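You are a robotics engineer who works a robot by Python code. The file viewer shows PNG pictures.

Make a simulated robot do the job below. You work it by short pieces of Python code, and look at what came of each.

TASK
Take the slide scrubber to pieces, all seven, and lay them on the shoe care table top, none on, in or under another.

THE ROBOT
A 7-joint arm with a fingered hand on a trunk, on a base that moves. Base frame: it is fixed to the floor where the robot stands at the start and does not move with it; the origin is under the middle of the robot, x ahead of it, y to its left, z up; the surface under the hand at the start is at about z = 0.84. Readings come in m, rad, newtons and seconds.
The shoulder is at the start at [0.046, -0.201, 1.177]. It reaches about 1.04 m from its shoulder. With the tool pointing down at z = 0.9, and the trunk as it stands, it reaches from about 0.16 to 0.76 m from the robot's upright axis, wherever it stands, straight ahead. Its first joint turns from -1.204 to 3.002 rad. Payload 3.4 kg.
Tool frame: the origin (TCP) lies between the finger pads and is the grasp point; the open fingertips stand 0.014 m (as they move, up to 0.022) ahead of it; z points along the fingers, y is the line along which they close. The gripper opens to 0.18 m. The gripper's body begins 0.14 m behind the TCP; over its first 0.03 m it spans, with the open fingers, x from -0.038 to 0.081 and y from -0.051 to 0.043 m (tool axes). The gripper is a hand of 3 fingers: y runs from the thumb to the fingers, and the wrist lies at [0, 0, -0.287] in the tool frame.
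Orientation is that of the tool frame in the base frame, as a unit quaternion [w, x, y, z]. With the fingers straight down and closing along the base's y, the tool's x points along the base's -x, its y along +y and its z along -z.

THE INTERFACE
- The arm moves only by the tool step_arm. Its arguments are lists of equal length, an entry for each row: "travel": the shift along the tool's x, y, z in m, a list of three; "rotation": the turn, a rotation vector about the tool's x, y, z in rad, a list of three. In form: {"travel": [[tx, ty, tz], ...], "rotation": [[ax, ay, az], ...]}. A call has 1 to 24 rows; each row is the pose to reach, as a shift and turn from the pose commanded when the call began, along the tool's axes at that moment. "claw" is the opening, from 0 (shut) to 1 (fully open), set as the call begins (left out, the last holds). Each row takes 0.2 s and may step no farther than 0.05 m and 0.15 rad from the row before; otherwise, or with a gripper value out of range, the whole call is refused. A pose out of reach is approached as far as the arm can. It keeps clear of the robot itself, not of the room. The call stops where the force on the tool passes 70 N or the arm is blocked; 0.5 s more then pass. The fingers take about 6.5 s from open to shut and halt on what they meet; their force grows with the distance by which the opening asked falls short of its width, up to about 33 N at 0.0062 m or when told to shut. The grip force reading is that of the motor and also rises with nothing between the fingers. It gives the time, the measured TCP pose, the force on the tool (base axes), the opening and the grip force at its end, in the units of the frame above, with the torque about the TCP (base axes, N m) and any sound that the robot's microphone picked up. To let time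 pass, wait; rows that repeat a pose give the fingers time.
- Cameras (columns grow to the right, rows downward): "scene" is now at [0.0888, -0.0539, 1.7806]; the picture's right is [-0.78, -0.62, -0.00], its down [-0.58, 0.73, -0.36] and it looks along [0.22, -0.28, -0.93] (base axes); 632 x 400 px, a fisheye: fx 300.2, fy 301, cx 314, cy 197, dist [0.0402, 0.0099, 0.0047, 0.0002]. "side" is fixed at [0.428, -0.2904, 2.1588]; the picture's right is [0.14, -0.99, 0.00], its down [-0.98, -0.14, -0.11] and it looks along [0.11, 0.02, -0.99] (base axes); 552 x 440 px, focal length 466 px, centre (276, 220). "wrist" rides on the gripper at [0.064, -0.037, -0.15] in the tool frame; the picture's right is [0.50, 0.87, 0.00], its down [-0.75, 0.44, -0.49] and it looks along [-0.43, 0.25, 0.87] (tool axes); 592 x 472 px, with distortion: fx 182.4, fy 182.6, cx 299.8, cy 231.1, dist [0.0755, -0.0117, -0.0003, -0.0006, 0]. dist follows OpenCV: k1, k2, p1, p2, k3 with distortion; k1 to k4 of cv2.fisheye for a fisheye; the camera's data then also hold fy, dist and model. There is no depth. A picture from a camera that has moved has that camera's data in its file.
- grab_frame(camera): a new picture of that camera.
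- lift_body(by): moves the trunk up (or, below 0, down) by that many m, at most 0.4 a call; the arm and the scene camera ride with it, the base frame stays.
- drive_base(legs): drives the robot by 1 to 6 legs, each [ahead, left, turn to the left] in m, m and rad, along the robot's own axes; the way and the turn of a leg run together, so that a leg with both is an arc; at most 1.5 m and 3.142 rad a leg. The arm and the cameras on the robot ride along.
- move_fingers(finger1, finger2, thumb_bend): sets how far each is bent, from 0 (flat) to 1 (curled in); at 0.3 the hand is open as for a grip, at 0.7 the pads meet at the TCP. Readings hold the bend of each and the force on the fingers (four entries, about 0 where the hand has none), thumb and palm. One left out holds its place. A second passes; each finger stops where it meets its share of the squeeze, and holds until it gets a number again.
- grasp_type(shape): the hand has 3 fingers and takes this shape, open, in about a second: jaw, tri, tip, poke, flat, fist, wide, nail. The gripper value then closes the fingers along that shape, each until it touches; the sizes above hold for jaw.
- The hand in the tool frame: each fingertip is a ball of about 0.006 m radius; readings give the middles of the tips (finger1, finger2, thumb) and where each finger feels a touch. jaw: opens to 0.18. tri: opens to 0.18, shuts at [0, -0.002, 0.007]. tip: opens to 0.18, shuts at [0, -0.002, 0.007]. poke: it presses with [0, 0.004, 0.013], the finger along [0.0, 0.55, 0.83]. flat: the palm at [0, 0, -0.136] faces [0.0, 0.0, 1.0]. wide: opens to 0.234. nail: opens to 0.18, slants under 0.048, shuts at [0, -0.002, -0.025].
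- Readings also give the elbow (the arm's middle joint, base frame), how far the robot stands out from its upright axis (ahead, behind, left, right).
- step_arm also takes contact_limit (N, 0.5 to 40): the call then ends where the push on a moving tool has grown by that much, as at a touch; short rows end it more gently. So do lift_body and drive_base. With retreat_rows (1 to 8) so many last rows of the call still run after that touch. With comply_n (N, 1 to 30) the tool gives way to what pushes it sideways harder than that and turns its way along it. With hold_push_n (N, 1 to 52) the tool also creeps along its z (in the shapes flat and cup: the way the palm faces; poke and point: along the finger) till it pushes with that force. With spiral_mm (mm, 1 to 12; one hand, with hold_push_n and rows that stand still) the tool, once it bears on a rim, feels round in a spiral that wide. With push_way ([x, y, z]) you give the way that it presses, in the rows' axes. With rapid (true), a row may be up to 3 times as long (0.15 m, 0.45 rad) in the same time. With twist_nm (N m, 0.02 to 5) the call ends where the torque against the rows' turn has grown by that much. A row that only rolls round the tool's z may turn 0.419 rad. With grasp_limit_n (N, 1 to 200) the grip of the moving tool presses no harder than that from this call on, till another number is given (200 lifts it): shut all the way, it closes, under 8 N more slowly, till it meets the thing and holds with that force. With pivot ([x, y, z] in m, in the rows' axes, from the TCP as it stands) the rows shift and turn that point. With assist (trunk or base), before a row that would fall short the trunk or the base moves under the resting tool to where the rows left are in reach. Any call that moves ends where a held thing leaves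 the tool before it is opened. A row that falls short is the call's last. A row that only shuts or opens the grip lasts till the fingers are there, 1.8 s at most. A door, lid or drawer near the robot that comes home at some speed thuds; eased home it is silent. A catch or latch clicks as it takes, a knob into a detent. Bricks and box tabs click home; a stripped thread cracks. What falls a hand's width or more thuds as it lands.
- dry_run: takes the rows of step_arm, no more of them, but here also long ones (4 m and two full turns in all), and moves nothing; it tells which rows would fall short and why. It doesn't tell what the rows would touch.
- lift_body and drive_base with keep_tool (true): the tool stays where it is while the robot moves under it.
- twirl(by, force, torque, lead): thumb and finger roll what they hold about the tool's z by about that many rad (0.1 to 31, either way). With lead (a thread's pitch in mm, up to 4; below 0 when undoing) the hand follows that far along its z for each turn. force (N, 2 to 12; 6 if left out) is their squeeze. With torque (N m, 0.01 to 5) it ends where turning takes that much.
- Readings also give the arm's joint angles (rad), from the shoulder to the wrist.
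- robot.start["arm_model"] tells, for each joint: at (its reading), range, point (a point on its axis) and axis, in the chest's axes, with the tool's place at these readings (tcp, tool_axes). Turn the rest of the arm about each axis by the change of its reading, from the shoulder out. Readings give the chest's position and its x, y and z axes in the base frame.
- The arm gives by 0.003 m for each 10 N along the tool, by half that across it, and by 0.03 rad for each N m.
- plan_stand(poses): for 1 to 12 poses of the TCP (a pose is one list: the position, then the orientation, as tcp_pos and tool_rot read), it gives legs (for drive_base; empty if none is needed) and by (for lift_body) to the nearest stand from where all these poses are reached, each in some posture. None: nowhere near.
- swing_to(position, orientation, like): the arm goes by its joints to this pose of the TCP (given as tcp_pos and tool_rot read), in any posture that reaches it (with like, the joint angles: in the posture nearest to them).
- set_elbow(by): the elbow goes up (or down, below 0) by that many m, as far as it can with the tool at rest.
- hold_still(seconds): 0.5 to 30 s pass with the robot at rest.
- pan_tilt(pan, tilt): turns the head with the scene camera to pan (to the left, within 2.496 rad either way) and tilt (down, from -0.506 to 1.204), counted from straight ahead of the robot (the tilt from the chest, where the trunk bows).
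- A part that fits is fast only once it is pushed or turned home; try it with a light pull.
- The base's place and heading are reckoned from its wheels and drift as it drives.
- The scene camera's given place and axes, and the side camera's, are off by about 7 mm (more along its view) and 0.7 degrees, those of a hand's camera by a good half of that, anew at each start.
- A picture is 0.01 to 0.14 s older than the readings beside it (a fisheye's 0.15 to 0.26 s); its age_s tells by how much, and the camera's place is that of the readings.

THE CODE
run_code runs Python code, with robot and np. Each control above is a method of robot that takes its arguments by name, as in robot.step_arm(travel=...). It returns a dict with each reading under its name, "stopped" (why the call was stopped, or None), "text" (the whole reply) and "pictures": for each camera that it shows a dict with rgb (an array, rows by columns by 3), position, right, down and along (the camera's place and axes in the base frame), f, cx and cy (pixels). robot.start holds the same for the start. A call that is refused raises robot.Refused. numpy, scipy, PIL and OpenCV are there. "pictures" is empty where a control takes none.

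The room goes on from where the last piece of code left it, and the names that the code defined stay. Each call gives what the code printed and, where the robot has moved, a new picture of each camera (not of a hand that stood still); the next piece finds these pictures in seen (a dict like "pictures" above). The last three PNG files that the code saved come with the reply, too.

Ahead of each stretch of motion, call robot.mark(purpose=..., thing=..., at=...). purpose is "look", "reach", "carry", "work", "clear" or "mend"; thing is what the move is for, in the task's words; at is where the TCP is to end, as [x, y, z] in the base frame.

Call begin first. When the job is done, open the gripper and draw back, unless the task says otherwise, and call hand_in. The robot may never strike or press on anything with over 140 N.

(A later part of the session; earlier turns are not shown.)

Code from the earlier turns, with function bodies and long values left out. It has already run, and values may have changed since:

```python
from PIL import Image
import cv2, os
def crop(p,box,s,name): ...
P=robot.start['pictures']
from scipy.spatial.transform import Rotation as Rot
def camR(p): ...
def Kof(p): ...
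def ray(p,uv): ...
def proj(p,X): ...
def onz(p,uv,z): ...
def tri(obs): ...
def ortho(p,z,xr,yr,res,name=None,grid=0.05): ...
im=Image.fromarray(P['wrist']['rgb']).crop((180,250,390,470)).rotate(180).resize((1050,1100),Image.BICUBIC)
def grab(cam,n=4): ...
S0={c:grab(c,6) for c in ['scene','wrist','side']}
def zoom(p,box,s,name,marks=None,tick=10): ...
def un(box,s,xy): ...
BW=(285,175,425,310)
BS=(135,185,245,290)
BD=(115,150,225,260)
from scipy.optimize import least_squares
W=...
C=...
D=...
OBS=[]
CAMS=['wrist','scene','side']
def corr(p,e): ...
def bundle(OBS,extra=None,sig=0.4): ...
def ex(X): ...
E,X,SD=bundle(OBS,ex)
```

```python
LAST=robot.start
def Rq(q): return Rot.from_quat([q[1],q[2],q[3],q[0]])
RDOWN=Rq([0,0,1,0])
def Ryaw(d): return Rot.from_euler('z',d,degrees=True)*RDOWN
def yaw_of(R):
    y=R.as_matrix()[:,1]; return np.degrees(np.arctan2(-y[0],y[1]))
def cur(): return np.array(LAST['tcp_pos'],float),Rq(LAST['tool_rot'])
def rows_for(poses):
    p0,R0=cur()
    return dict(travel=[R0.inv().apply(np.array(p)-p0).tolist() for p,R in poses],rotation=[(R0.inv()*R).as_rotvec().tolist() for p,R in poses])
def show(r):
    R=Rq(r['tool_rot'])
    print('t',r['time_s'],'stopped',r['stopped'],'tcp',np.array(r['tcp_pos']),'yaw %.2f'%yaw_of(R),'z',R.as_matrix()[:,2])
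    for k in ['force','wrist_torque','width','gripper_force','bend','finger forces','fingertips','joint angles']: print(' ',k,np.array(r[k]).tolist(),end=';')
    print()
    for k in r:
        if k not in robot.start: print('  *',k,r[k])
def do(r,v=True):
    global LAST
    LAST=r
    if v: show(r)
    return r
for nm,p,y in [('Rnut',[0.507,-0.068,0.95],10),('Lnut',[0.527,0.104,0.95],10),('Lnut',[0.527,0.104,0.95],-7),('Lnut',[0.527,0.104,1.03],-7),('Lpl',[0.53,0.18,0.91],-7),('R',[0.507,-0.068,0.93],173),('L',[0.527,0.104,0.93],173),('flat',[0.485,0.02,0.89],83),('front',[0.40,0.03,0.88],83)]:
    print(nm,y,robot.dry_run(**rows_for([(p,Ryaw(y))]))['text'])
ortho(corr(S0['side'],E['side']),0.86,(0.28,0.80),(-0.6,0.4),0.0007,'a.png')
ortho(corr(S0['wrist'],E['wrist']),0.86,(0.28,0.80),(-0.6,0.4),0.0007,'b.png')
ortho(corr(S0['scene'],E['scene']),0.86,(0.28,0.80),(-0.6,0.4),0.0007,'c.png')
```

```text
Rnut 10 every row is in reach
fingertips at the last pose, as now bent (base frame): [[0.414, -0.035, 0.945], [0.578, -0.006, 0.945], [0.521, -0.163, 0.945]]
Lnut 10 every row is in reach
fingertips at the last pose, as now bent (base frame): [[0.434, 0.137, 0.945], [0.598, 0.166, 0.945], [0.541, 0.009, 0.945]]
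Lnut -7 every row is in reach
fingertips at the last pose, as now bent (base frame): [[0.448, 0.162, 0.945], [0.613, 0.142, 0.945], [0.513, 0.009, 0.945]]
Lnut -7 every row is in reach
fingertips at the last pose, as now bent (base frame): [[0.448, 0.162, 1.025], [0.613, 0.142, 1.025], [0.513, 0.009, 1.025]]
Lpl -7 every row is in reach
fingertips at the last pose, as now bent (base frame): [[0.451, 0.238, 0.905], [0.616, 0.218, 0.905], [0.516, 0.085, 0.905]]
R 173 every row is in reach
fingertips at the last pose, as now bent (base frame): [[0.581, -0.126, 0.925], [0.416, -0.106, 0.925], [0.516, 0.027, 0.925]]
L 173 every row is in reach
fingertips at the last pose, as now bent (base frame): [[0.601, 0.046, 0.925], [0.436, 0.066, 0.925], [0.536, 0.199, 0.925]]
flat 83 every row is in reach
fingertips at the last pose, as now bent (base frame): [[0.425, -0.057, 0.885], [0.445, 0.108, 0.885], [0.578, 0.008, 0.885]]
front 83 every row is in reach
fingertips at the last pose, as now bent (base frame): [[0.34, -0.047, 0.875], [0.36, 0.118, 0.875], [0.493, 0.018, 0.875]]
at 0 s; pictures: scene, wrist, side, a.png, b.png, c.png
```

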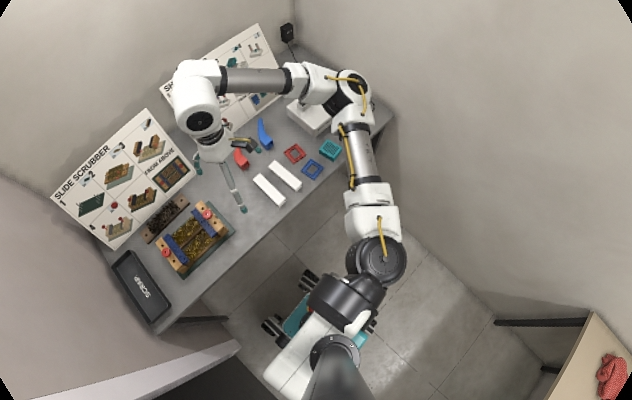

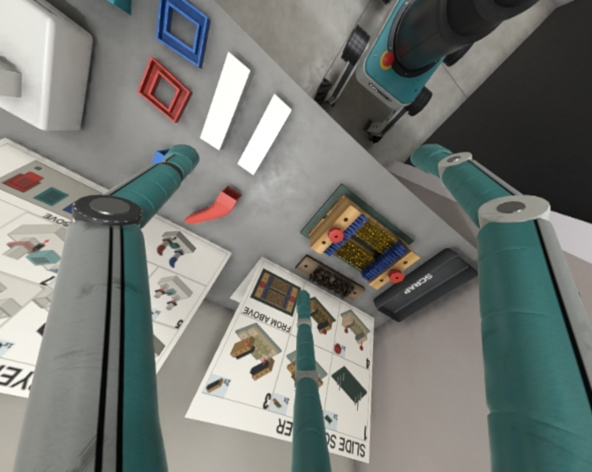

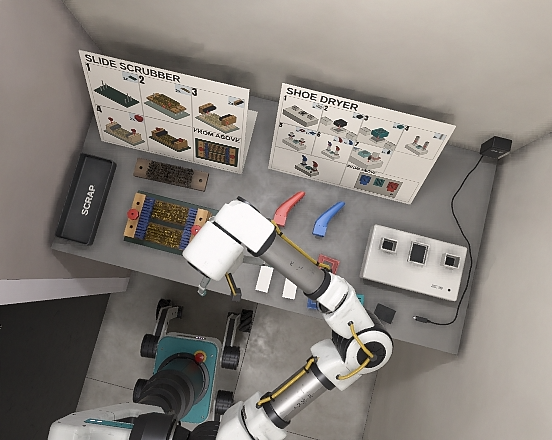

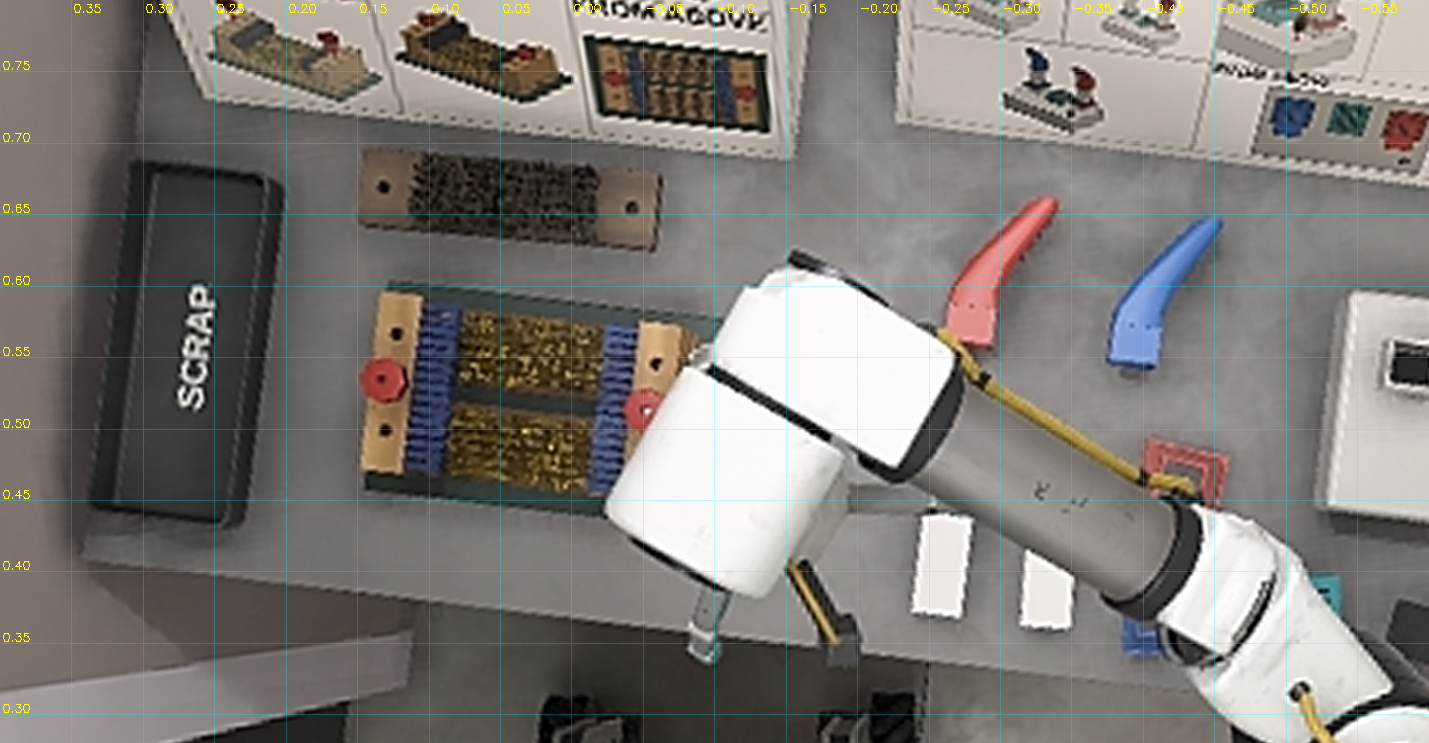

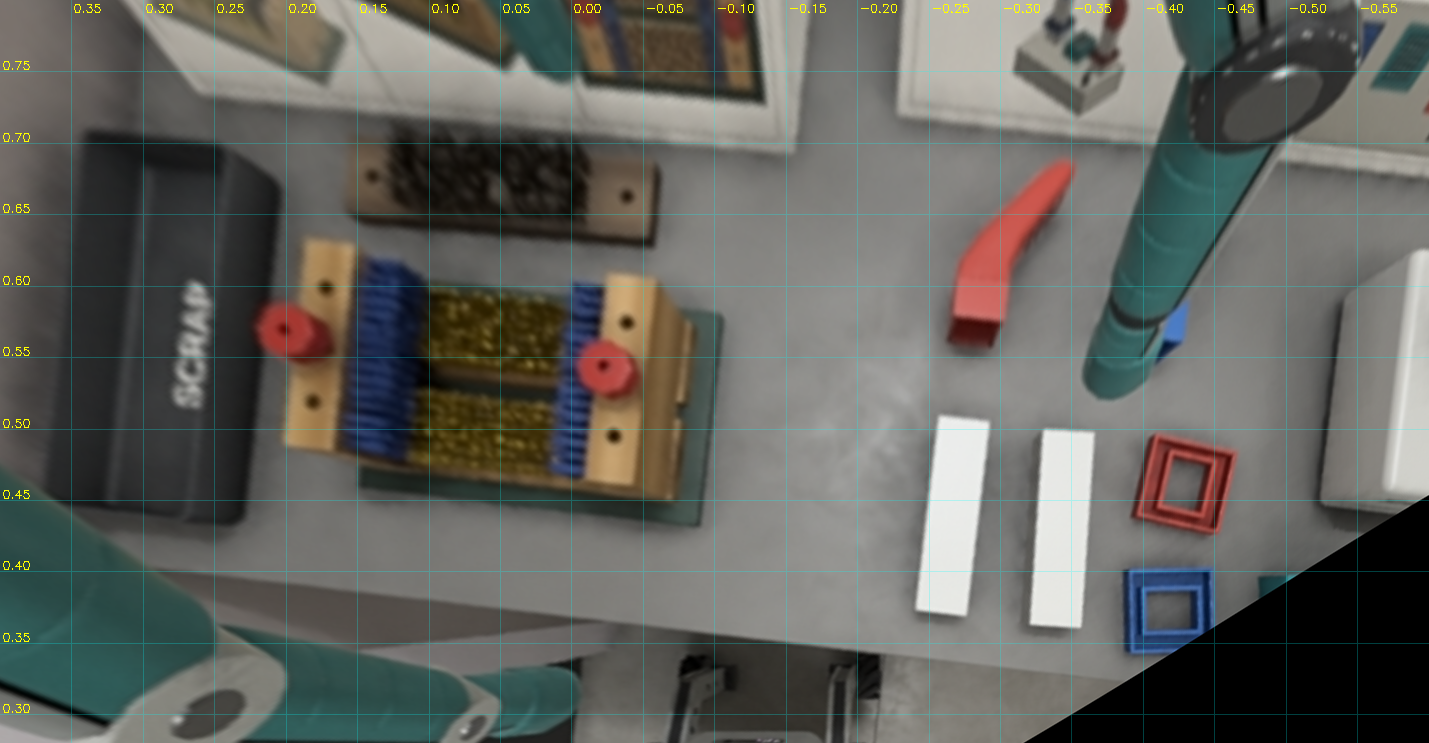

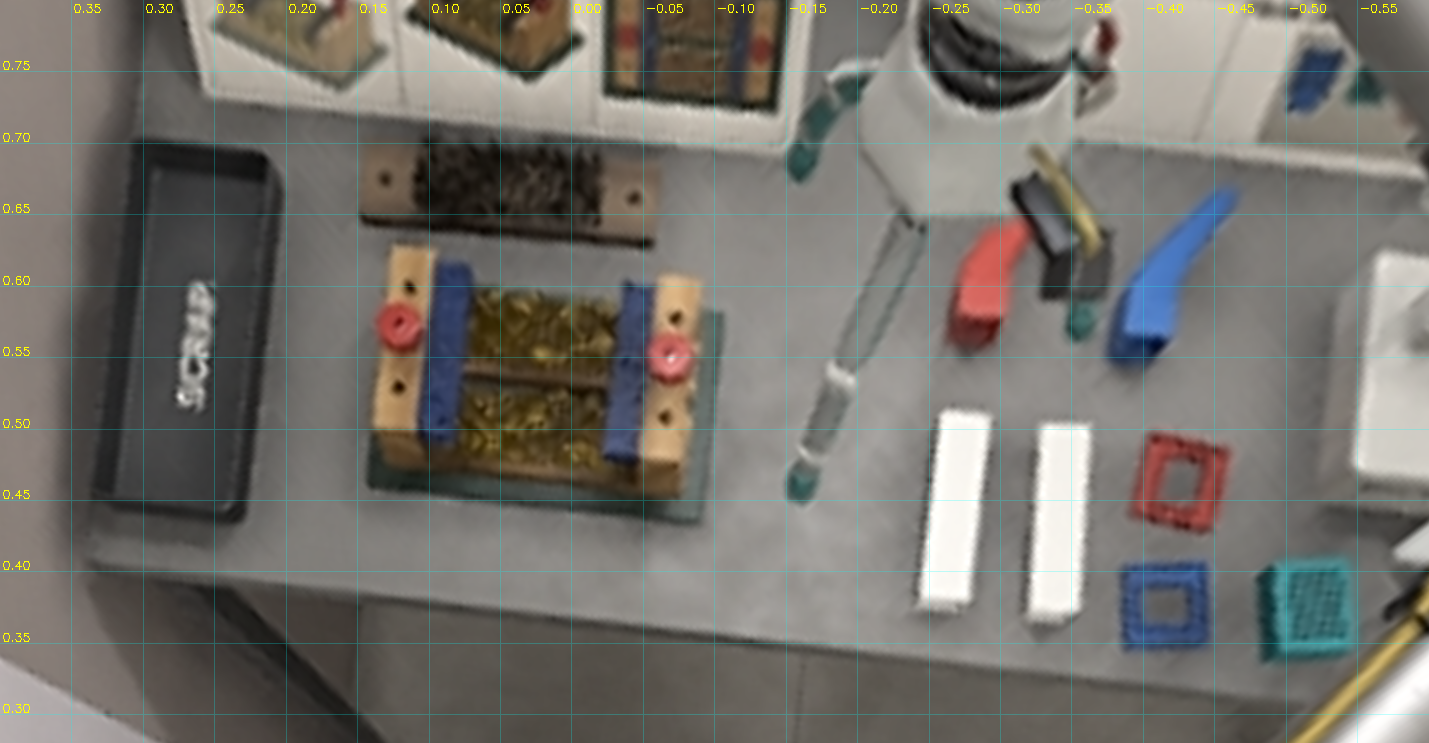

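```python
from scipy.spatial.transform import Slerp
def ease(n):
    t=np.arange(1,n+1)/n; return 0.5*t+0.5*(3*t**2-2*t**3)
def line(p,yaw,n):
    p0,R0=cur(); R1=Ryaw(yaw) if np.isscalar(yaw) else yaw
    sl=Slerp([0,1],Rot.concatenate([R0,R1]))
    return [(p0+(np.array(p)-p0)*s,sl(min(s,1))) for s in ease(n)]
def go(poses,v=True,**kw):
    return do(robot.step_arm(**rows_for(poses),**kw),v)
robot.mark(purpose='reach',thing='right red nut of the slide scrubber',at=[0.507,-0.068,0.95])
do(robot.grasp_type(shape='tip'))
r=go(line([0.507,-0.068,0.995],5,20),claw=0.32)
print(r['text'])
S1={c:grab(c,4) for c in CAMS}; T1=LAST
zoom(S1['wrist'],(170,100,470,400),4,'a.png',tick=20)
```

```text
t 0.9 stopped None tcp [ 0.4505 -0.1765  1.0974] yaw -0.00 z [-0.002  0.002 -1.   ]
  force [0.1, 0.3, 0.1];  wrist_torque [-0.01, -0.03, -0.02];  width 0.1802;  gripper_force 0.0;  bend [0.3, 0.3, 0.3];  finger forces [0.1, 0.1, 0.1, 0.0, 0.0, 0.0];  fingertips [[0.0829, 0.0487, 0.0076], [-0.0829, 0.0478, 0.0075], [0.0001, -0.0966, 0.0071]];  joint angles [1.808, 0.838, -1.197, 1.826, -1.333, 2.011, 2.63];
t 6.1 stopped None tcp [ 0.5037 -0.0685  0.9981] yaw 5.27 z [ 0.0001 -0.002  -1.    ]
  force [-0.9, 1.0, -0.5];  wrist_torque [0.02, 0.01, 0.02];  width 0.0567;  gripper_force 0.1;  bend [0.57, 0.57, 0.58];  finger forces [0.1, 0.0, 0.1, 0.1, 0.0, 0.0];  fingertips [[0.0299, 0.018, 0.0068], [-0.0297, 0.0179, 0.0067], [-0.0005, -0.0346, 0.0076]];  joint angles [1.848, 0.611, -1.555, 1.705, -1.4, 1.677, 2.585];
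  * joints allow a turn about the tool's z of [0.349, -5.585]
time_s: 6.1
tcp_pos: [0.5037, -0.0685, 0.9981]
tool_rot: [0.0, -0.046, 0.999, -0.001]
force: [-0.9, 1.0, -0.5]
wrist_torque: [0.02, 0.01, 0.02]
width: 0.0567
gripper_force: 0.1
shape: tip
bend: [0.57, 0.57, 0.58]
finger forces: [0.1, 0.0, 0.1, 0.1, 0.0, 0.0]
fingertips: [[0.0299, 0.018, 0.0068], [-0.0297, 0.0179, 0.0067], [-0.0005, -0.0346, 0.0076]]
joint angles: [1.848, 0.611, -1.555, 1.705, -1.4, 1.677, 2.585]
elbow: [0.3731, -0.3963, 1.2467]
joints allow a turn about the tool's z of: [0.349, -5.585]
trunk travel left (down, up): [-0.285, 0.258]
robot x, y, heading: [-0.001, 0.0015, -0.001]
stands out: [0.612, 0.256, 0.238, 0.47]
chest position: [0.0286, -0.0036, 1.1811]
chest axes: [[0.9962, 0.0003, -0.0866], [0.0, 1.0, 0.0036], [0.0866, -0.0036, 0.9962]]
head pan, tilt: [-0.899, 1.201]
at 6 s; pictures: scene, wrist, side, a.png
```

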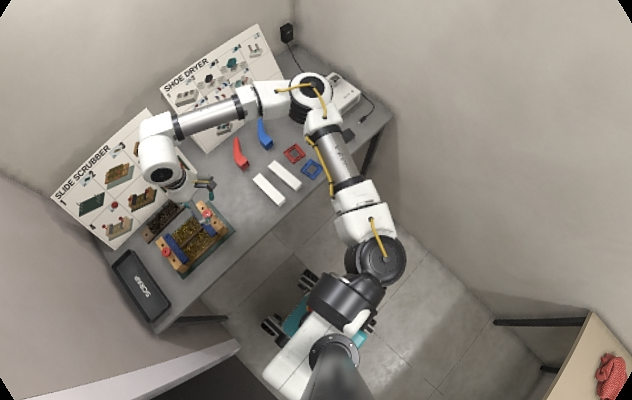

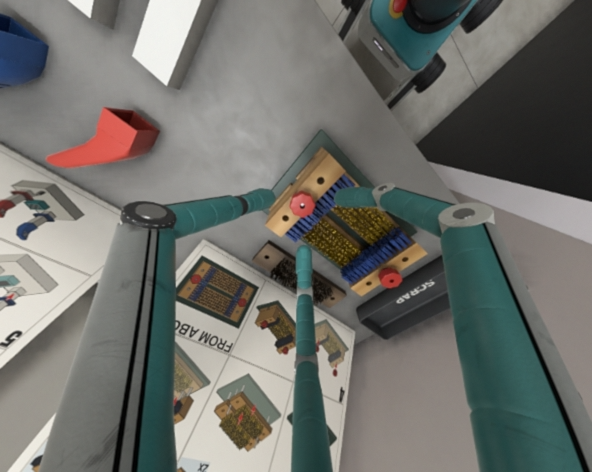

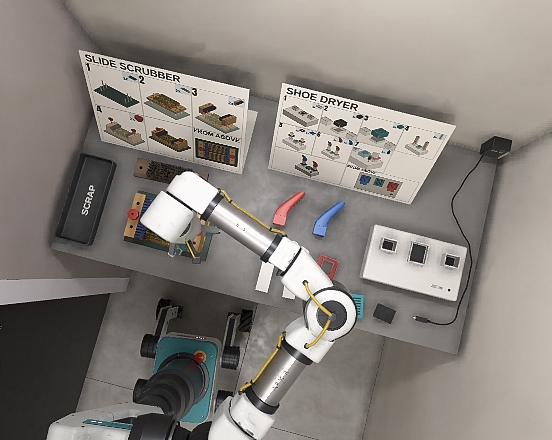

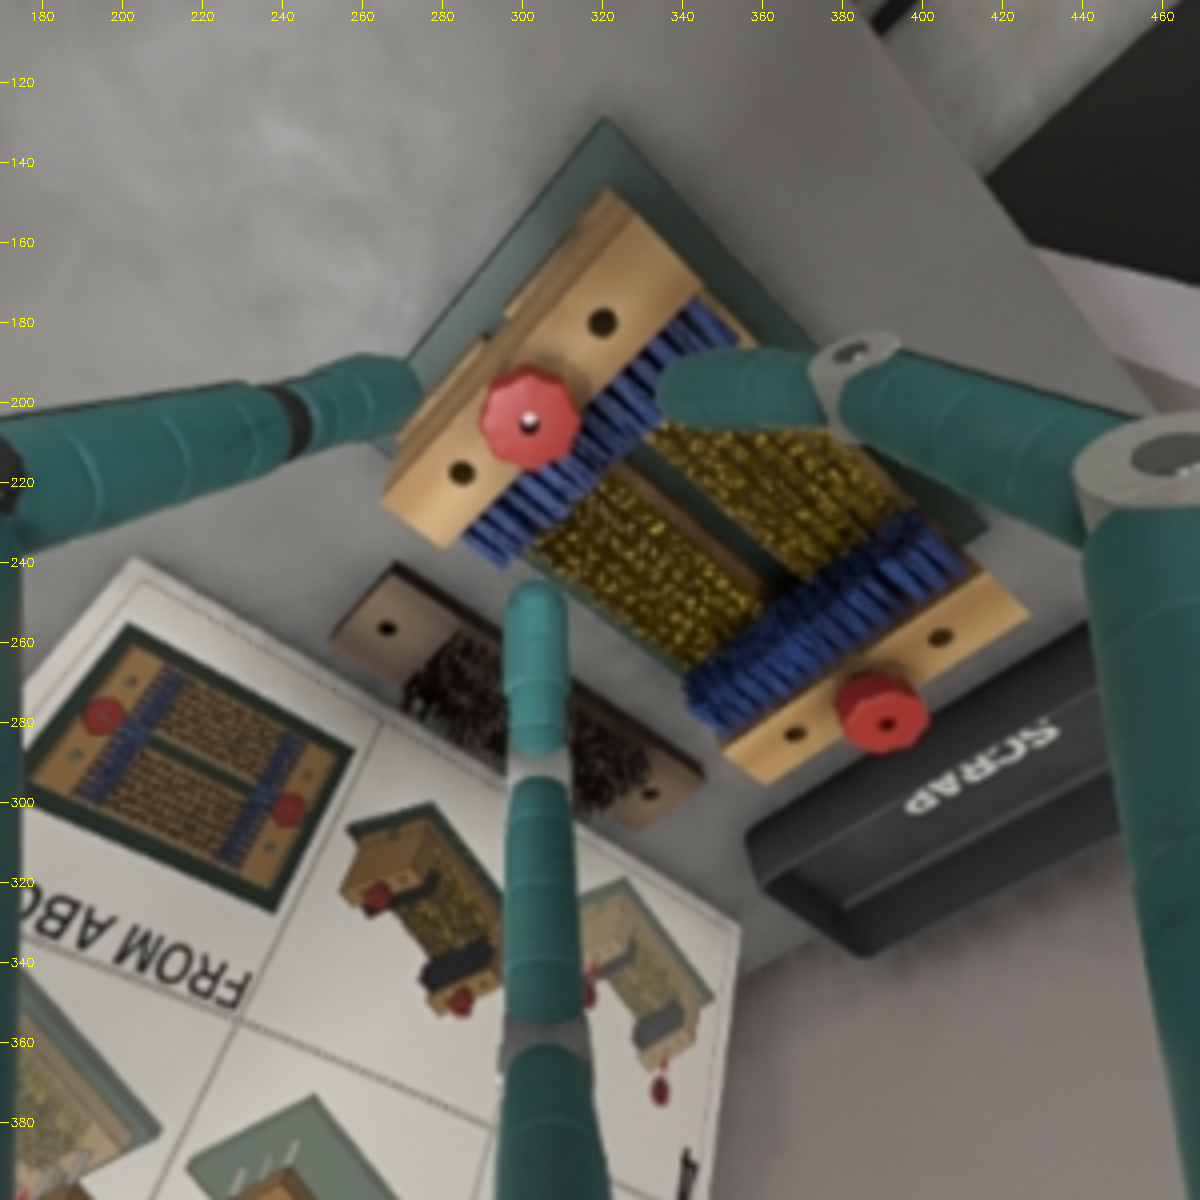

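```python
B1=(170,100,470,400)
W1=dict(Rf=(461,472),Rn=(603,323),Rnut=(529,422),Lf=(795,733),Ln=(940,637),Lnut=(886,724),wR=(387,628),wL=(650,793),pNR=(605,117),pNL=(989,526),Rno=(636,219),Rfo=(381,498),Rfi=(443,548),Rni=(703,288),Lno=(1031,614),Lni=(984,570),Lfi=(718,748),Lfo=(764,786))
for k,v in W1.items(): OBS.append(('wrist',S1['wrist'],k,un(B1,4,v)))
E,X,SD=bundle(OBS,ex)
print(E)
for k in X: print(k,X[k],SD[k])
def tipsw(T): return np.array(T['tcp_pos'])+Rq(T['tool_rot']).apply(np.array(T['fingertips']))
def circ(p,c,r,n=16):
    d=c-p['position'];d/=np.linalg.norm(d);a=np.cross(d,[0,0,1.]);a/=np.linalg.norm(a);b=np.cross(d,a)
    t=np.linspace(0,2*np.pi,n,endpoint=False)
    return proj(p,c+r*(np.outer(np.cos(t),a)+np.outer(np.sin(t),b)))
pw=corr(S1['wrist'],E['wrist'])
zoom(S1['wrist'],(245,170,365,280),10,'a.png',marks=np.concatenate([circ(pw,c,0.006) for c in tipsw(T1)]))
for S,T in [(S0,robot.start),(S1,T1)]:
    R=Rq(T['tool_rot']); print(R.inv().apply(S['wrist']['position']-T['tcp_pos']), R.inv().apply(S['wrist']['along']))
pw=corr(S0['wrist'],E['wrist'])
zoom(S0['wrist'],(150,120,470,330),4,'b.png',marks=np.concatenate([circ(pw,c,0.006,8) for c in tipsw(robot.start)]),tick=20)
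```

```text
rms 0.5290111143046249
{'wrist': array([ 0.    , -0.0028,  0.0019,  0.0039,  0.0049, -0.0073]), 'scene': array([ 0.0002, -0.0023, -0.0076,  0.0006,  0.0117, -0.0034]), 'side': array([-0.0002,  0.001 , -0.0093, -0.0038,  0.0005, -0.0001])}
Lf [0.5567 0.1038 0.9244] [0.0035 0.0037 0.0049]
Lfi [0.582  0.0867 0.9241] [0.0037 0.0037 0.0049]
Lfo [0.585  0.1146 0.9247] [0.0036 0.0038 0.0049]
Ln [0.4913 0.1113 0.9243] [0.0033 0.0036 0.0049]
Lni [0.4633 0.0998 0.9243] [0.0033 0.0035 0.0049]
Lno [0.4656 0.1277 0.9244] [0.0033 0.0036 0.0049]
Lnut [0.5242 0.1077 0.9435] [0.0034 0.0037 0.005 ]
Rf [ 0.538  -0.07    0.9244] [0.0037 0.0033 0.0049]
Rfi [ 0.5662 -0.0589  0.9245] [0.0038 0.0034 0.0049]
Rfo [ 0.5626 -0.0865  0.9241] [0.0038 0.0034 0.0049]
Rn [ 0.4727 -0.0625  0.9243] [0.0035 0.0032 0.0049]
Rni [ 0.4482 -0.0454  0.9243] [0.0035 0.0032 0.0049]
Rno [ 0.4451 -0.0728  0.924 ] [0.0035 0.0032 0.0049]
Rnut [ 0.505  -0.0664  0.9431] [0.0036 0.0033 0.0055]
pFR [ 0.5749 -0.1056  0.8578] [0.0042 0.0036 0.0053]
pNL [0.4537 0.1462 0.8583] [0.0033 0.0039 0.0053]
pNR [ 0.4284 -0.0894  0.8579] [0.0036 0.0032 0.0053]
wL [0.6657 0.1324 0.8639] [0.0041 0.0043 0.0055]
wR [ 0.653  -0.0418  0.8639] [0.0043 0.0037 0.0055]
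[ 0.0641 -0.0397 -0.1524] [-0.4254  0.2454  0.8711]
[ 0.0634 -0.0389 -0.1499] [-0.4267  0.2456  0.8704]
at 6 s; pictures: a.png, b.png
```

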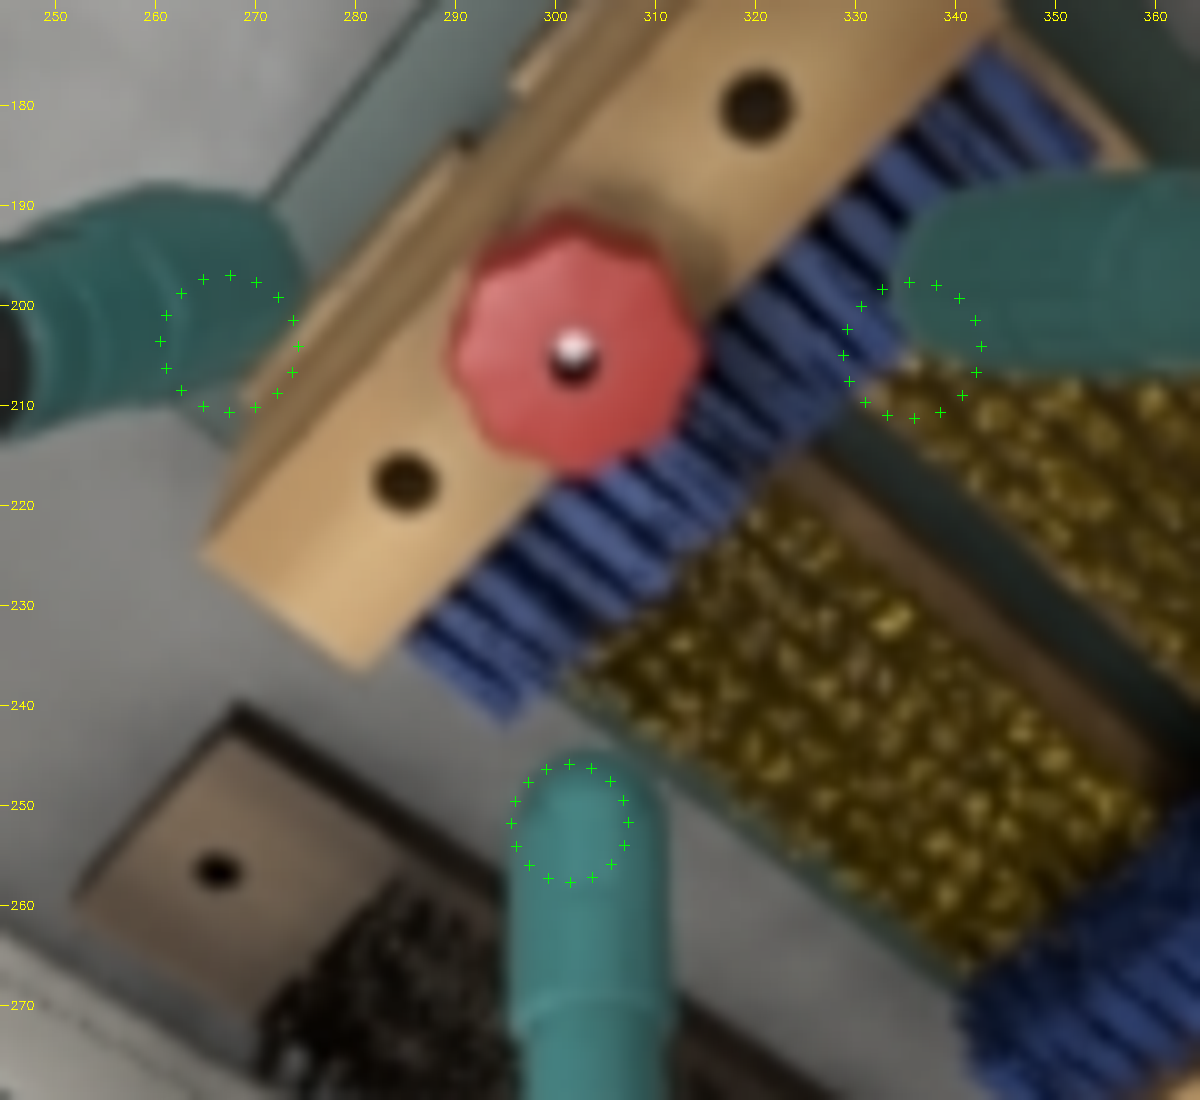

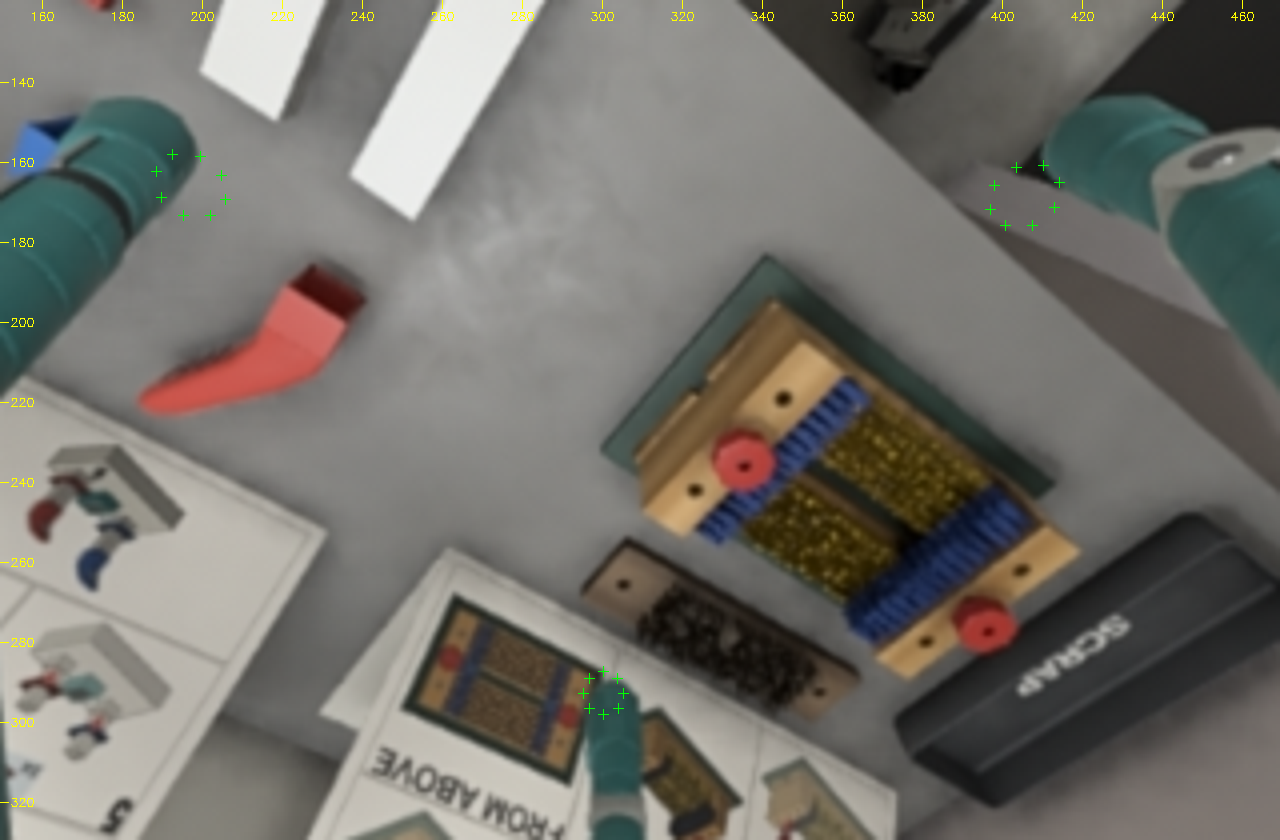

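```python
_R=Rq(robot.start['tool_rot'])
MR=_R.inv().as_matrix()@camR(S0['wrist']); U,_,Vt=np.linalg.svd(MR); MR=U@Vt
MP=np.array([0.064,-0.037,-0.15])
def wcam(p,T):
    q=dict(p); R=Rq(T['tool_rot']); q['position']=np.array(T['tcp_pos'])+R.apply(MP); q['right'],q['down'],q['along']=(R.as_matrix()@MR).T; q['T']=T; return q
VIEWS={'w0':('wrist',wcam(S0['wrist'],robot.start)),'w1':('wrist',wcam(S1['wrist'],T1)),'c0':('scene',S0['scene']),'d0':('side',S0['side'])}
OB=[]
def addobs(view,d,B,s):
    for k,v in d.items(): OB.append((view,k,un(B,s,v)))
addobs('w0',W,BW,8);addobs('c0',C,BS,10);addobs('d0',D,BD,10);addobs('w1',W1,B1,4)
TIPS={'w0':[(421.5,155),(302.5,295.5),(187,155)],'w1':[(342,198),(303.3,251.5),(267,197.5)]}
def bundle2(extra=None,sig=0.45):
    names=sorted({o[1] for o in OB}); names=[n for n in names if sum(o[1]==n for o in OB)>=2]
    X0=np.array([tri([(VIEWS[o[0]][1],o[2]) for o in OB if o[1]==n])[0] for n in names])
    vs=list(VIEWS); nv=len(vs); o0=18+6*nv
    pri={'wrist':[.003,.003,.004]+[.005]*3,'scene':[.005,.005,.008]+[.009]*3,'side':[.005,.005,.008]+[.009]*3}
    idx={v:[(names.index(k),uv) for vv,k,uv in OB if vv==v and k in names] for v in vs}
    def f(x):
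        E={c:x[6*i:6*i+6] for i,c in enumerate(CAMS)}; XX=x[o0+4:].reshape(-1,3); r=[]
        for j,v in enumerate(vs):
            c,p=VIEWS[v]; e=x[18+6*j:24+6*j]; q=corr(p,E[c]+e)
            if idx[v]: r.append(((proj(q,XX[[i for i,_ in idx[v]]])-np.array([u for _,u in idx[v]]))/sig).ravel())
            r.append(e/([.0005]*3+[.002]*3))
        for j,v in enumerate(TIPS):
            p=VIEWS[v][1];T=p['T'];t=np.array(T['fingertips']);t[:,:2]*=1+x[o0+2*j]/np.linalg.norm(t[:,:2],axis=1)[:,None];t[:,2]+=x[o0+2*j+1]
            r.append(((proj(corr(p,E['wrist']),T['tcp_pos']+Rq(T['tool_rot']).apply(t))-TIPS[v])/1.0).ravel())
        r.append(x[o0:o0+4]/0.005)
        r+=[E[c]/pri[c] for c in CAMS]
        if extra: r.append(np.array(extra(dict(zip(names,XX)))))
        return np.concatenate(r)
    s=least_squares(f,np.r_[np.zeros(o0+4),X0.ravel()],loss='soft_l1',f_scale=2,x_scale=0.01)
    E={c:s.x[6*i:6*i+6] for i,c in enumerate(CAMS)}; X=dict(zip(names,s.x[o0+4:].reshape(-1,3)))
    sd=np.sqrt(np.diag(np.linalg.inv(s.jac.T@s.jac)))[o0+4:].reshape(-1,3)
    print('rms',np.sqrt(np.mean(s.fun**2)),'tip offs',s.x[o0:o0+4])
    VC={v:corr(VIEWS[v][1],E[VIEWS[v][0]]+s.x[18+6*j:24+6*j]) for j,v in enumerate(vs)}
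    return E,X,dict(zip(names,sd)),VC
E,X,SD,VC=bundle2(ex)
print(E)
for k in X: print(k,X[k],SD[k])
```

```text
rms 0.4449026622204399 tip offs [ 0.007  -0.0004  0.0031 -0.0005]
{'wrist': array([-0.0036,  0.0005,  0.0033,  0.0007,  0.001 , -0.0024]), 'scene': array([-0.0022, -0.003 , -0.0011,  0.0016,  0.0077,  0.0014]), 'side': array([-0.0007,  0.0006, -0.003 , -0.0008,  0.0006,  0.004 ])}
Lf [0.5623 0.1025 0.9261] [0.0022 0.0024 0.0044]
Lfi [0.5872 0.0852 0.9258] [0.0023 0.0023 0.0044]
Lfo [0.5905 0.1132 0.9264] [0.0024 0.0025 0.0044]
Ln [0.4973 0.11   0.9261] [0.002  0.0024 0.0044]
Lni [0.4694 0.0988 0.926 ] [0.0019 0.0024 0.0044]
Lno [0.4719 0.1265 0.9262] [0.002  0.0025 0.0044]
Lnut [0.5299 0.1063 0.9452] [0.0021 0.0026 0.0045]
Rf [ 0.5428 -0.0702  0.9262] [0.0021 0.0016 0.0044]
Rfi [ 0.5709 -0.0593  0.9263] [0.0022 0.0017 0.0044]
Rfo [ 0.5672 -0.0867  0.9259] [0.0022 0.0016 0.0044]
Rn [ 0.4779 -0.0625  0.9261] [0.0018 0.0016 0.0044]
Rni [ 0.4536 -0.0454  0.9261] [0.0018 0.0016 0.0044]
Rno [ 0.4504 -0.0726  0.9258] [0.0017 0.0015 0.0044]
Rnut [ 0.5099 -0.0665  0.9449] [0.002  0.0017 0.0049]
pFR [ 0.5792 -0.1054  0.8604] [0.0026 0.0019 0.0049]
pNL [0.4602 0.1447 0.8607] [0.002  0.0028 0.0048]
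pNR [ 0.434  -0.089   0.8605] [0.0018 0.0016 0.0048]
wL [0.671  0.1305 0.8663] [0.0029 0.0028 0.0051]
wR [ 0.6575 -0.0427  0.8663] [0.0028 0.0019 0.0051]
at 6 s; pictures: none, as the robot has not moved
```

```python
robot.mark(purpose='reach',thing='right red nut of the slide scrubber',at=[0.510,-0.0665,0.946])
r=go(line([0.510,-0.0665,0.947],5,8),claw=0.25,contact_limit=6)
S2={c:grab(c,4) for c in CAMS}; T2=LAST
R=Rq(T2['tool_rot']); print(R.inv().apply(S2['wrist']['position']-T2['tcp_pos']))
B2=(200,100,480,380)
VIEWS['w2']=('wrist',wcam(S2['wrist'],T2))
zoom(S2['wrist'],B2,4,'a.png',tick=20)
q=corr(VIEWS['w2'][1],E['wrist'])
print({k:tuple(np.round((proj(q,X[k])+0.5-B2[:2])*4).astype(int).tolist()) for k in X})
```

```text
t 8.8 stopped None tcp [ 0.5108 -0.0677  0.9452] yaw 4.81 z [ 0.0001 -0.002  -1.    ]
  force [1.1, -0.3, 0.2];  wrist_torque [-0.02, -0.02, 0.01];  width 0.0451;  gripper_force 0.1;  bend [0.6, 0.6, 0.6];  finger forces [0.1, 0.0, 0.1, 0.1, 0.0, 0.1];  fingertips [[0.0244, 0.0145, 0.0073], [-0.0247, 0.0148, 0.0078], [0.0, -0.0292, 0.0069]];  joint angles [1.773, 0.606, -1.59, 1.705, -1.47, 1.609, 2.59];
  * joints allow a turn about the tool's z of [0.349, -5.585]
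[ 0.062  -0.0357 -0.1503]
{'Lf': (744, 836), 'Lfi': (651, 855), 'Lfo': (705, 893), 'Ln': (931, 729), 'Lni': (994, 651), 'Lno': (1049, 702), 'Lnut': (867, 839), 'Rf': (338, 537), 'Rfi': (317, 627), 'Rfo': (237, 570), 'Rn': (517, 353), 'Rni': (648, 306), 'Rno': (564, 216), 'Rnut': (424, 483), 'pFR': (210, 466), 'pNL': (968, 578), 'pNR': (513, 91), 'wL': (559, 875), 'wR': (254, 697)}
at 9 s; pictures: scene, wrist, side, a.png
```

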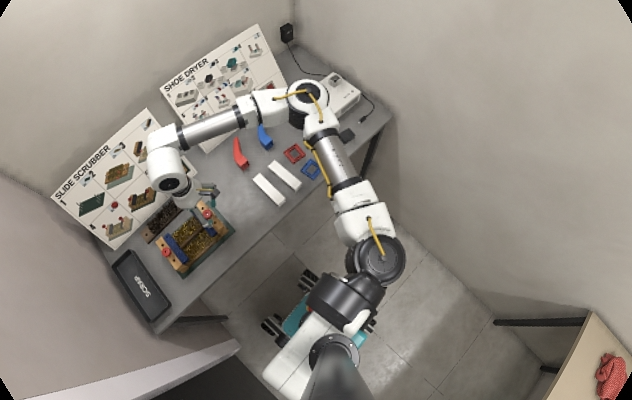

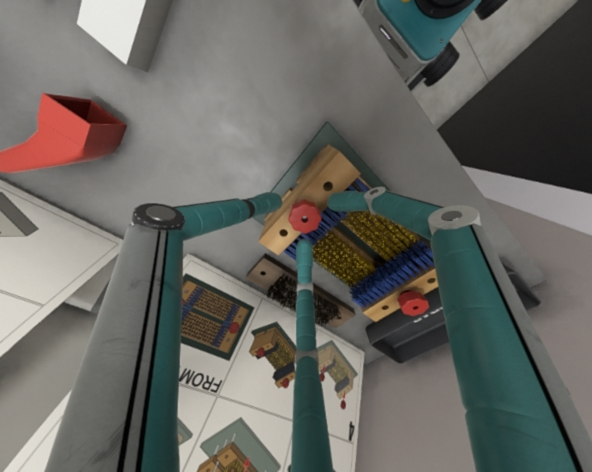

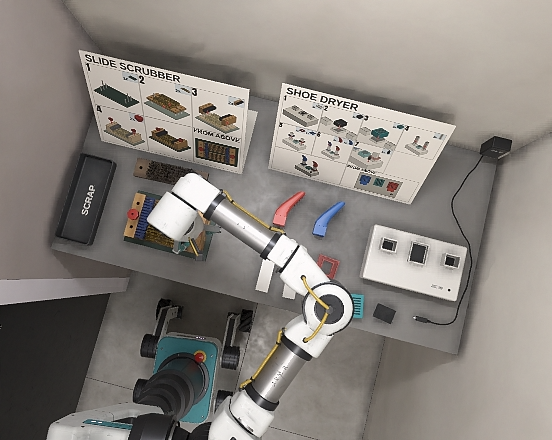

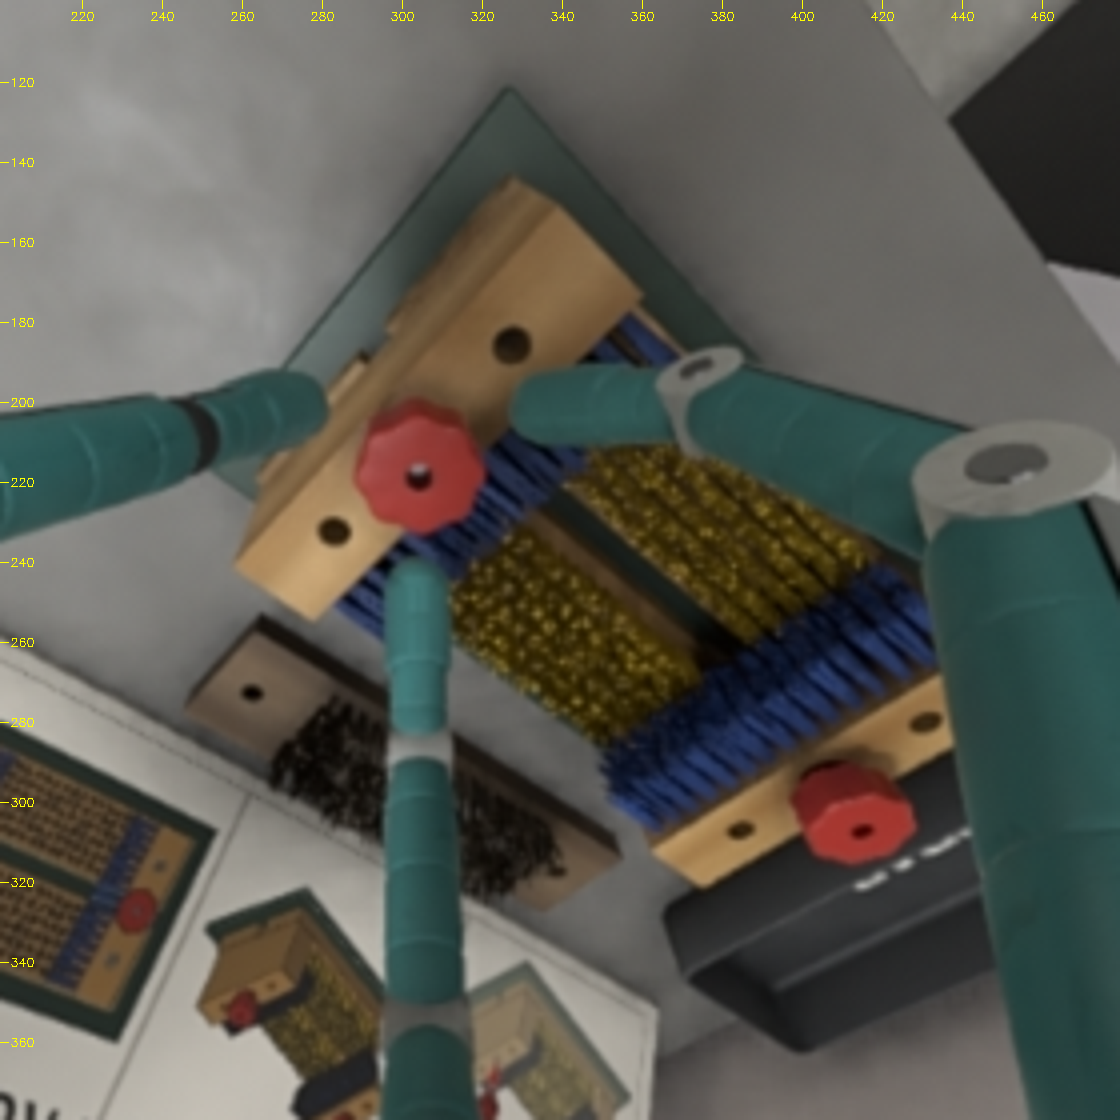

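```python
W2=dict(Rf=(334,531),Rn=(511,345),Rnut=(419,477),Lf=(740,830),Ln=(926,722),Lnut=(862,831),wR=(252,692),wL=(556,870),pNR=(509,86),Rno=(557,204),Rfo=(234,565),Rfi=(313,622),Rni=(643,296),Lfi=(649,850),Lfo=(703,888))
addobs('w2',W2,B2,4)
E,X,SD,VC=bundle2(ex)
print(E)
for k in X: print(k,X[k],SD[k])
print('nut in tool',Rq(T2['tool_rot']).inv().apply(X['Rnut']-T2['tcp_pos']))
```

```text
rms 0.4643476054458688 tip offs [ 0.0072 -0.0004  0.0032 -0.0005]
{'wrist': array([-0.0034,  0.0008,  0.003 ,  0.0027, -0.0001, -0.0023]), 'scene': array([-0.0023, -0.0032, -0.0002,  0.002 ,  0.0084,  0.0008]), 'side': array([-0.0012,  0.0007, -0.0019, -0.0009,  0.0015,  0.0034])}
Lf [0.5619 0.1012 0.9257] [0.002  0.0021 0.004 ]
Lfi [0.5867 0.0841 0.9256] [0.0021 0.002  0.004 ]
Lfo [0.5899 0.1121 0.9261] [0.0021 0.0022 0.004 ]
Ln [0.497  0.1088 0.9257] [0.0018 0.0021 0.004 ]
Lni [0.469  0.0976 0.9257] [0.0018 0.0021 0.004 ]
Lno [0.4715 0.1252 0.9258] [0.0018 0.0022 0.004 ]
Lnut [0.5296 0.1055 0.9443] [0.0019 0.0022 0.004 ]
Rf [ 0.5425 -0.071   0.9259] [0.0019 0.0014 0.004 ]
Rfi [ 0.5707 -0.0602  0.926 ] [0.002  0.0015 0.004 ]
Rfo [ 0.567  -0.0875  0.9256] [0.002  0.0014 0.004 ]
Rn [ 0.4777 -0.0635  0.9258] [0.0017 0.0014 0.004 ]
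Rni [ 0.4531 -0.0465  0.9258] [0.0016 0.0015 0.004 ]
Rno [ 0.4498 -0.074   0.9256] [0.0016 0.0014 0.004 ]
Rnut [ 0.5096 -0.0674  0.9452] [0.0019 0.0015 0.0045]
pFR [ 0.579  -0.1064  0.8598] [0.0024 0.0017 0.0045]
pNL [0.4599 0.1435 0.8601] [0.0019 0.0025 0.0044]
pNR [ 0.4337 -0.0898  0.8599] [0.0017 0.0014 0.0044]
wL [0.6708 0.1295 0.8651] [0.0026 0.0025 0.0045]
wR [ 0.6575 -0.0436  0.8652] [0.0025 0.0017 0.0045]
nut in tool [0.0012 0.0004 0.    ]
at 9 s; pictures: none, as the robot has not moved
```

```python
robot.mark(purpose='work',thing='right red nut of the slide scrubber',at=[0.510,-0.0675,0.955])
r=do(robot.twirl(by=-6.28,lead=-1.5))
print(r['text'])
S3={c:grab(c,4) for c in ['wrist']}; T3=LAST
zoom(S3['wrist'],B2,4,'a.png',tick=20)
def pred(T,p,B,s):
    q=corr(wcam(p,T),E['wrist'])
    print({k:tuple(np.round((proj(q,X[k])+0.5-B[:2])*s).astype(int).tolist()) for k in X}); return q
q=pred(T3,S3['wrist'],B2,4)
```

```text
t 25.6 stopped the grip shut on nothing tcp [ 0.5106 -0.0666  0.9465] yaw 124.72 z [-0.0071  0.0037 -1.    ]
  force [-2.5, -1.8, 0.4];  wrist_torque [-0.05, 0.05, -0.04];  width 0.0141;  gripper_force 8.9;  bend [0.67, 0.67, 0.69];  finger forces [6.8, 7.3, 0.1, 0.0, 0.0, 0.1];  fingertips [[0.0122, 0.0042, 0.0075], [-0.013, 0.0042, 0.0064], [0.0005, -0.0019, 0.0026]];  joint angles [1.641, 0.593, -1.408, 1.696, -1.559, 1.728, 0.497];
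  * mean force [-3.78, -1.53, -0.13]
  * touch [[0.0129, 0.0004, 0.0133], [-0.0124, 0.005, 0.014], None]
  * fingers rolled -5.236
  * strokes 2
time_s: 25.6
tcp_pos: [0.5106, -0.0666, 0.9465]
tool_rot: [0.0, 0.886, -0.464, -0.004]
force: [-2.5, -1.8, 0.4]
mean force: [-3.78, -1.53, -0.13]
wrist_torque: [-0.05, 0.05, -0.04]
width: 0.0141
gripper_force: 8.9
shape: tip
bend: [0.67, 0.67, 0.69]
finger forces: [6.8, 7.3, 0.1, 0.0, 0.0, 0.1]
fingertips: [[0.0122, 0.0042, 0.0075], [-0.013, 0.0042, 0.0064], [0.0005, -0.0019, 0.0026]]
touch: [[0.0129, 0.0004, 0.0133], [-0.0124, 0.005, 0.014], -]
joint angles: [1.641, 0.593, -1.408, 1.696, -1.559, 1.728, 0.497]
elbow: [0.3792, -0.3882, 1.1791]
trunk travel left (down, up): [-0.288, 0.254]
robot x, y, heading: [-0.0011, 0.0015, -0.001]
stands out: [0.622, 0.256, 0.238, 0.47]
chest position: [0.0287, -0.0044, 1.1825]
chest axes: [[0.9963, 0.0003, -0.0862], [0.0, 1.0, 0.004], [0.0862, -0.004, 0.9963]]
head pan, tilt: [-0.899, 1.201]
fingers rolled: -5.236
strokes: 2
stopped: the grip shut on nothing
{'Lf': (-270, 534), 'Lfi': (-308, 423), 'Lfo': (-413, 459), 'Ln': (-99, 713), 'Lni': (-4, 761), 'Lno': (-82, 784), 'Lnut': (-232, 676), 'Rf': (374, 321), 'Rfi': (269, 219), 'Rfo': (393, 175), 'Rn': (456, 553), 'Rni': (435, 639), 'Rno': (529, 615), 'Rnut': (422, 483), 'pFR': (440, 73), 'pNL': (-1, 686), 'pNR': (558, 524), 'wL': (-545, 122), 'wR': (43, -177)}
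at 26 s; pictures: scene, wrist, side, a.png
```

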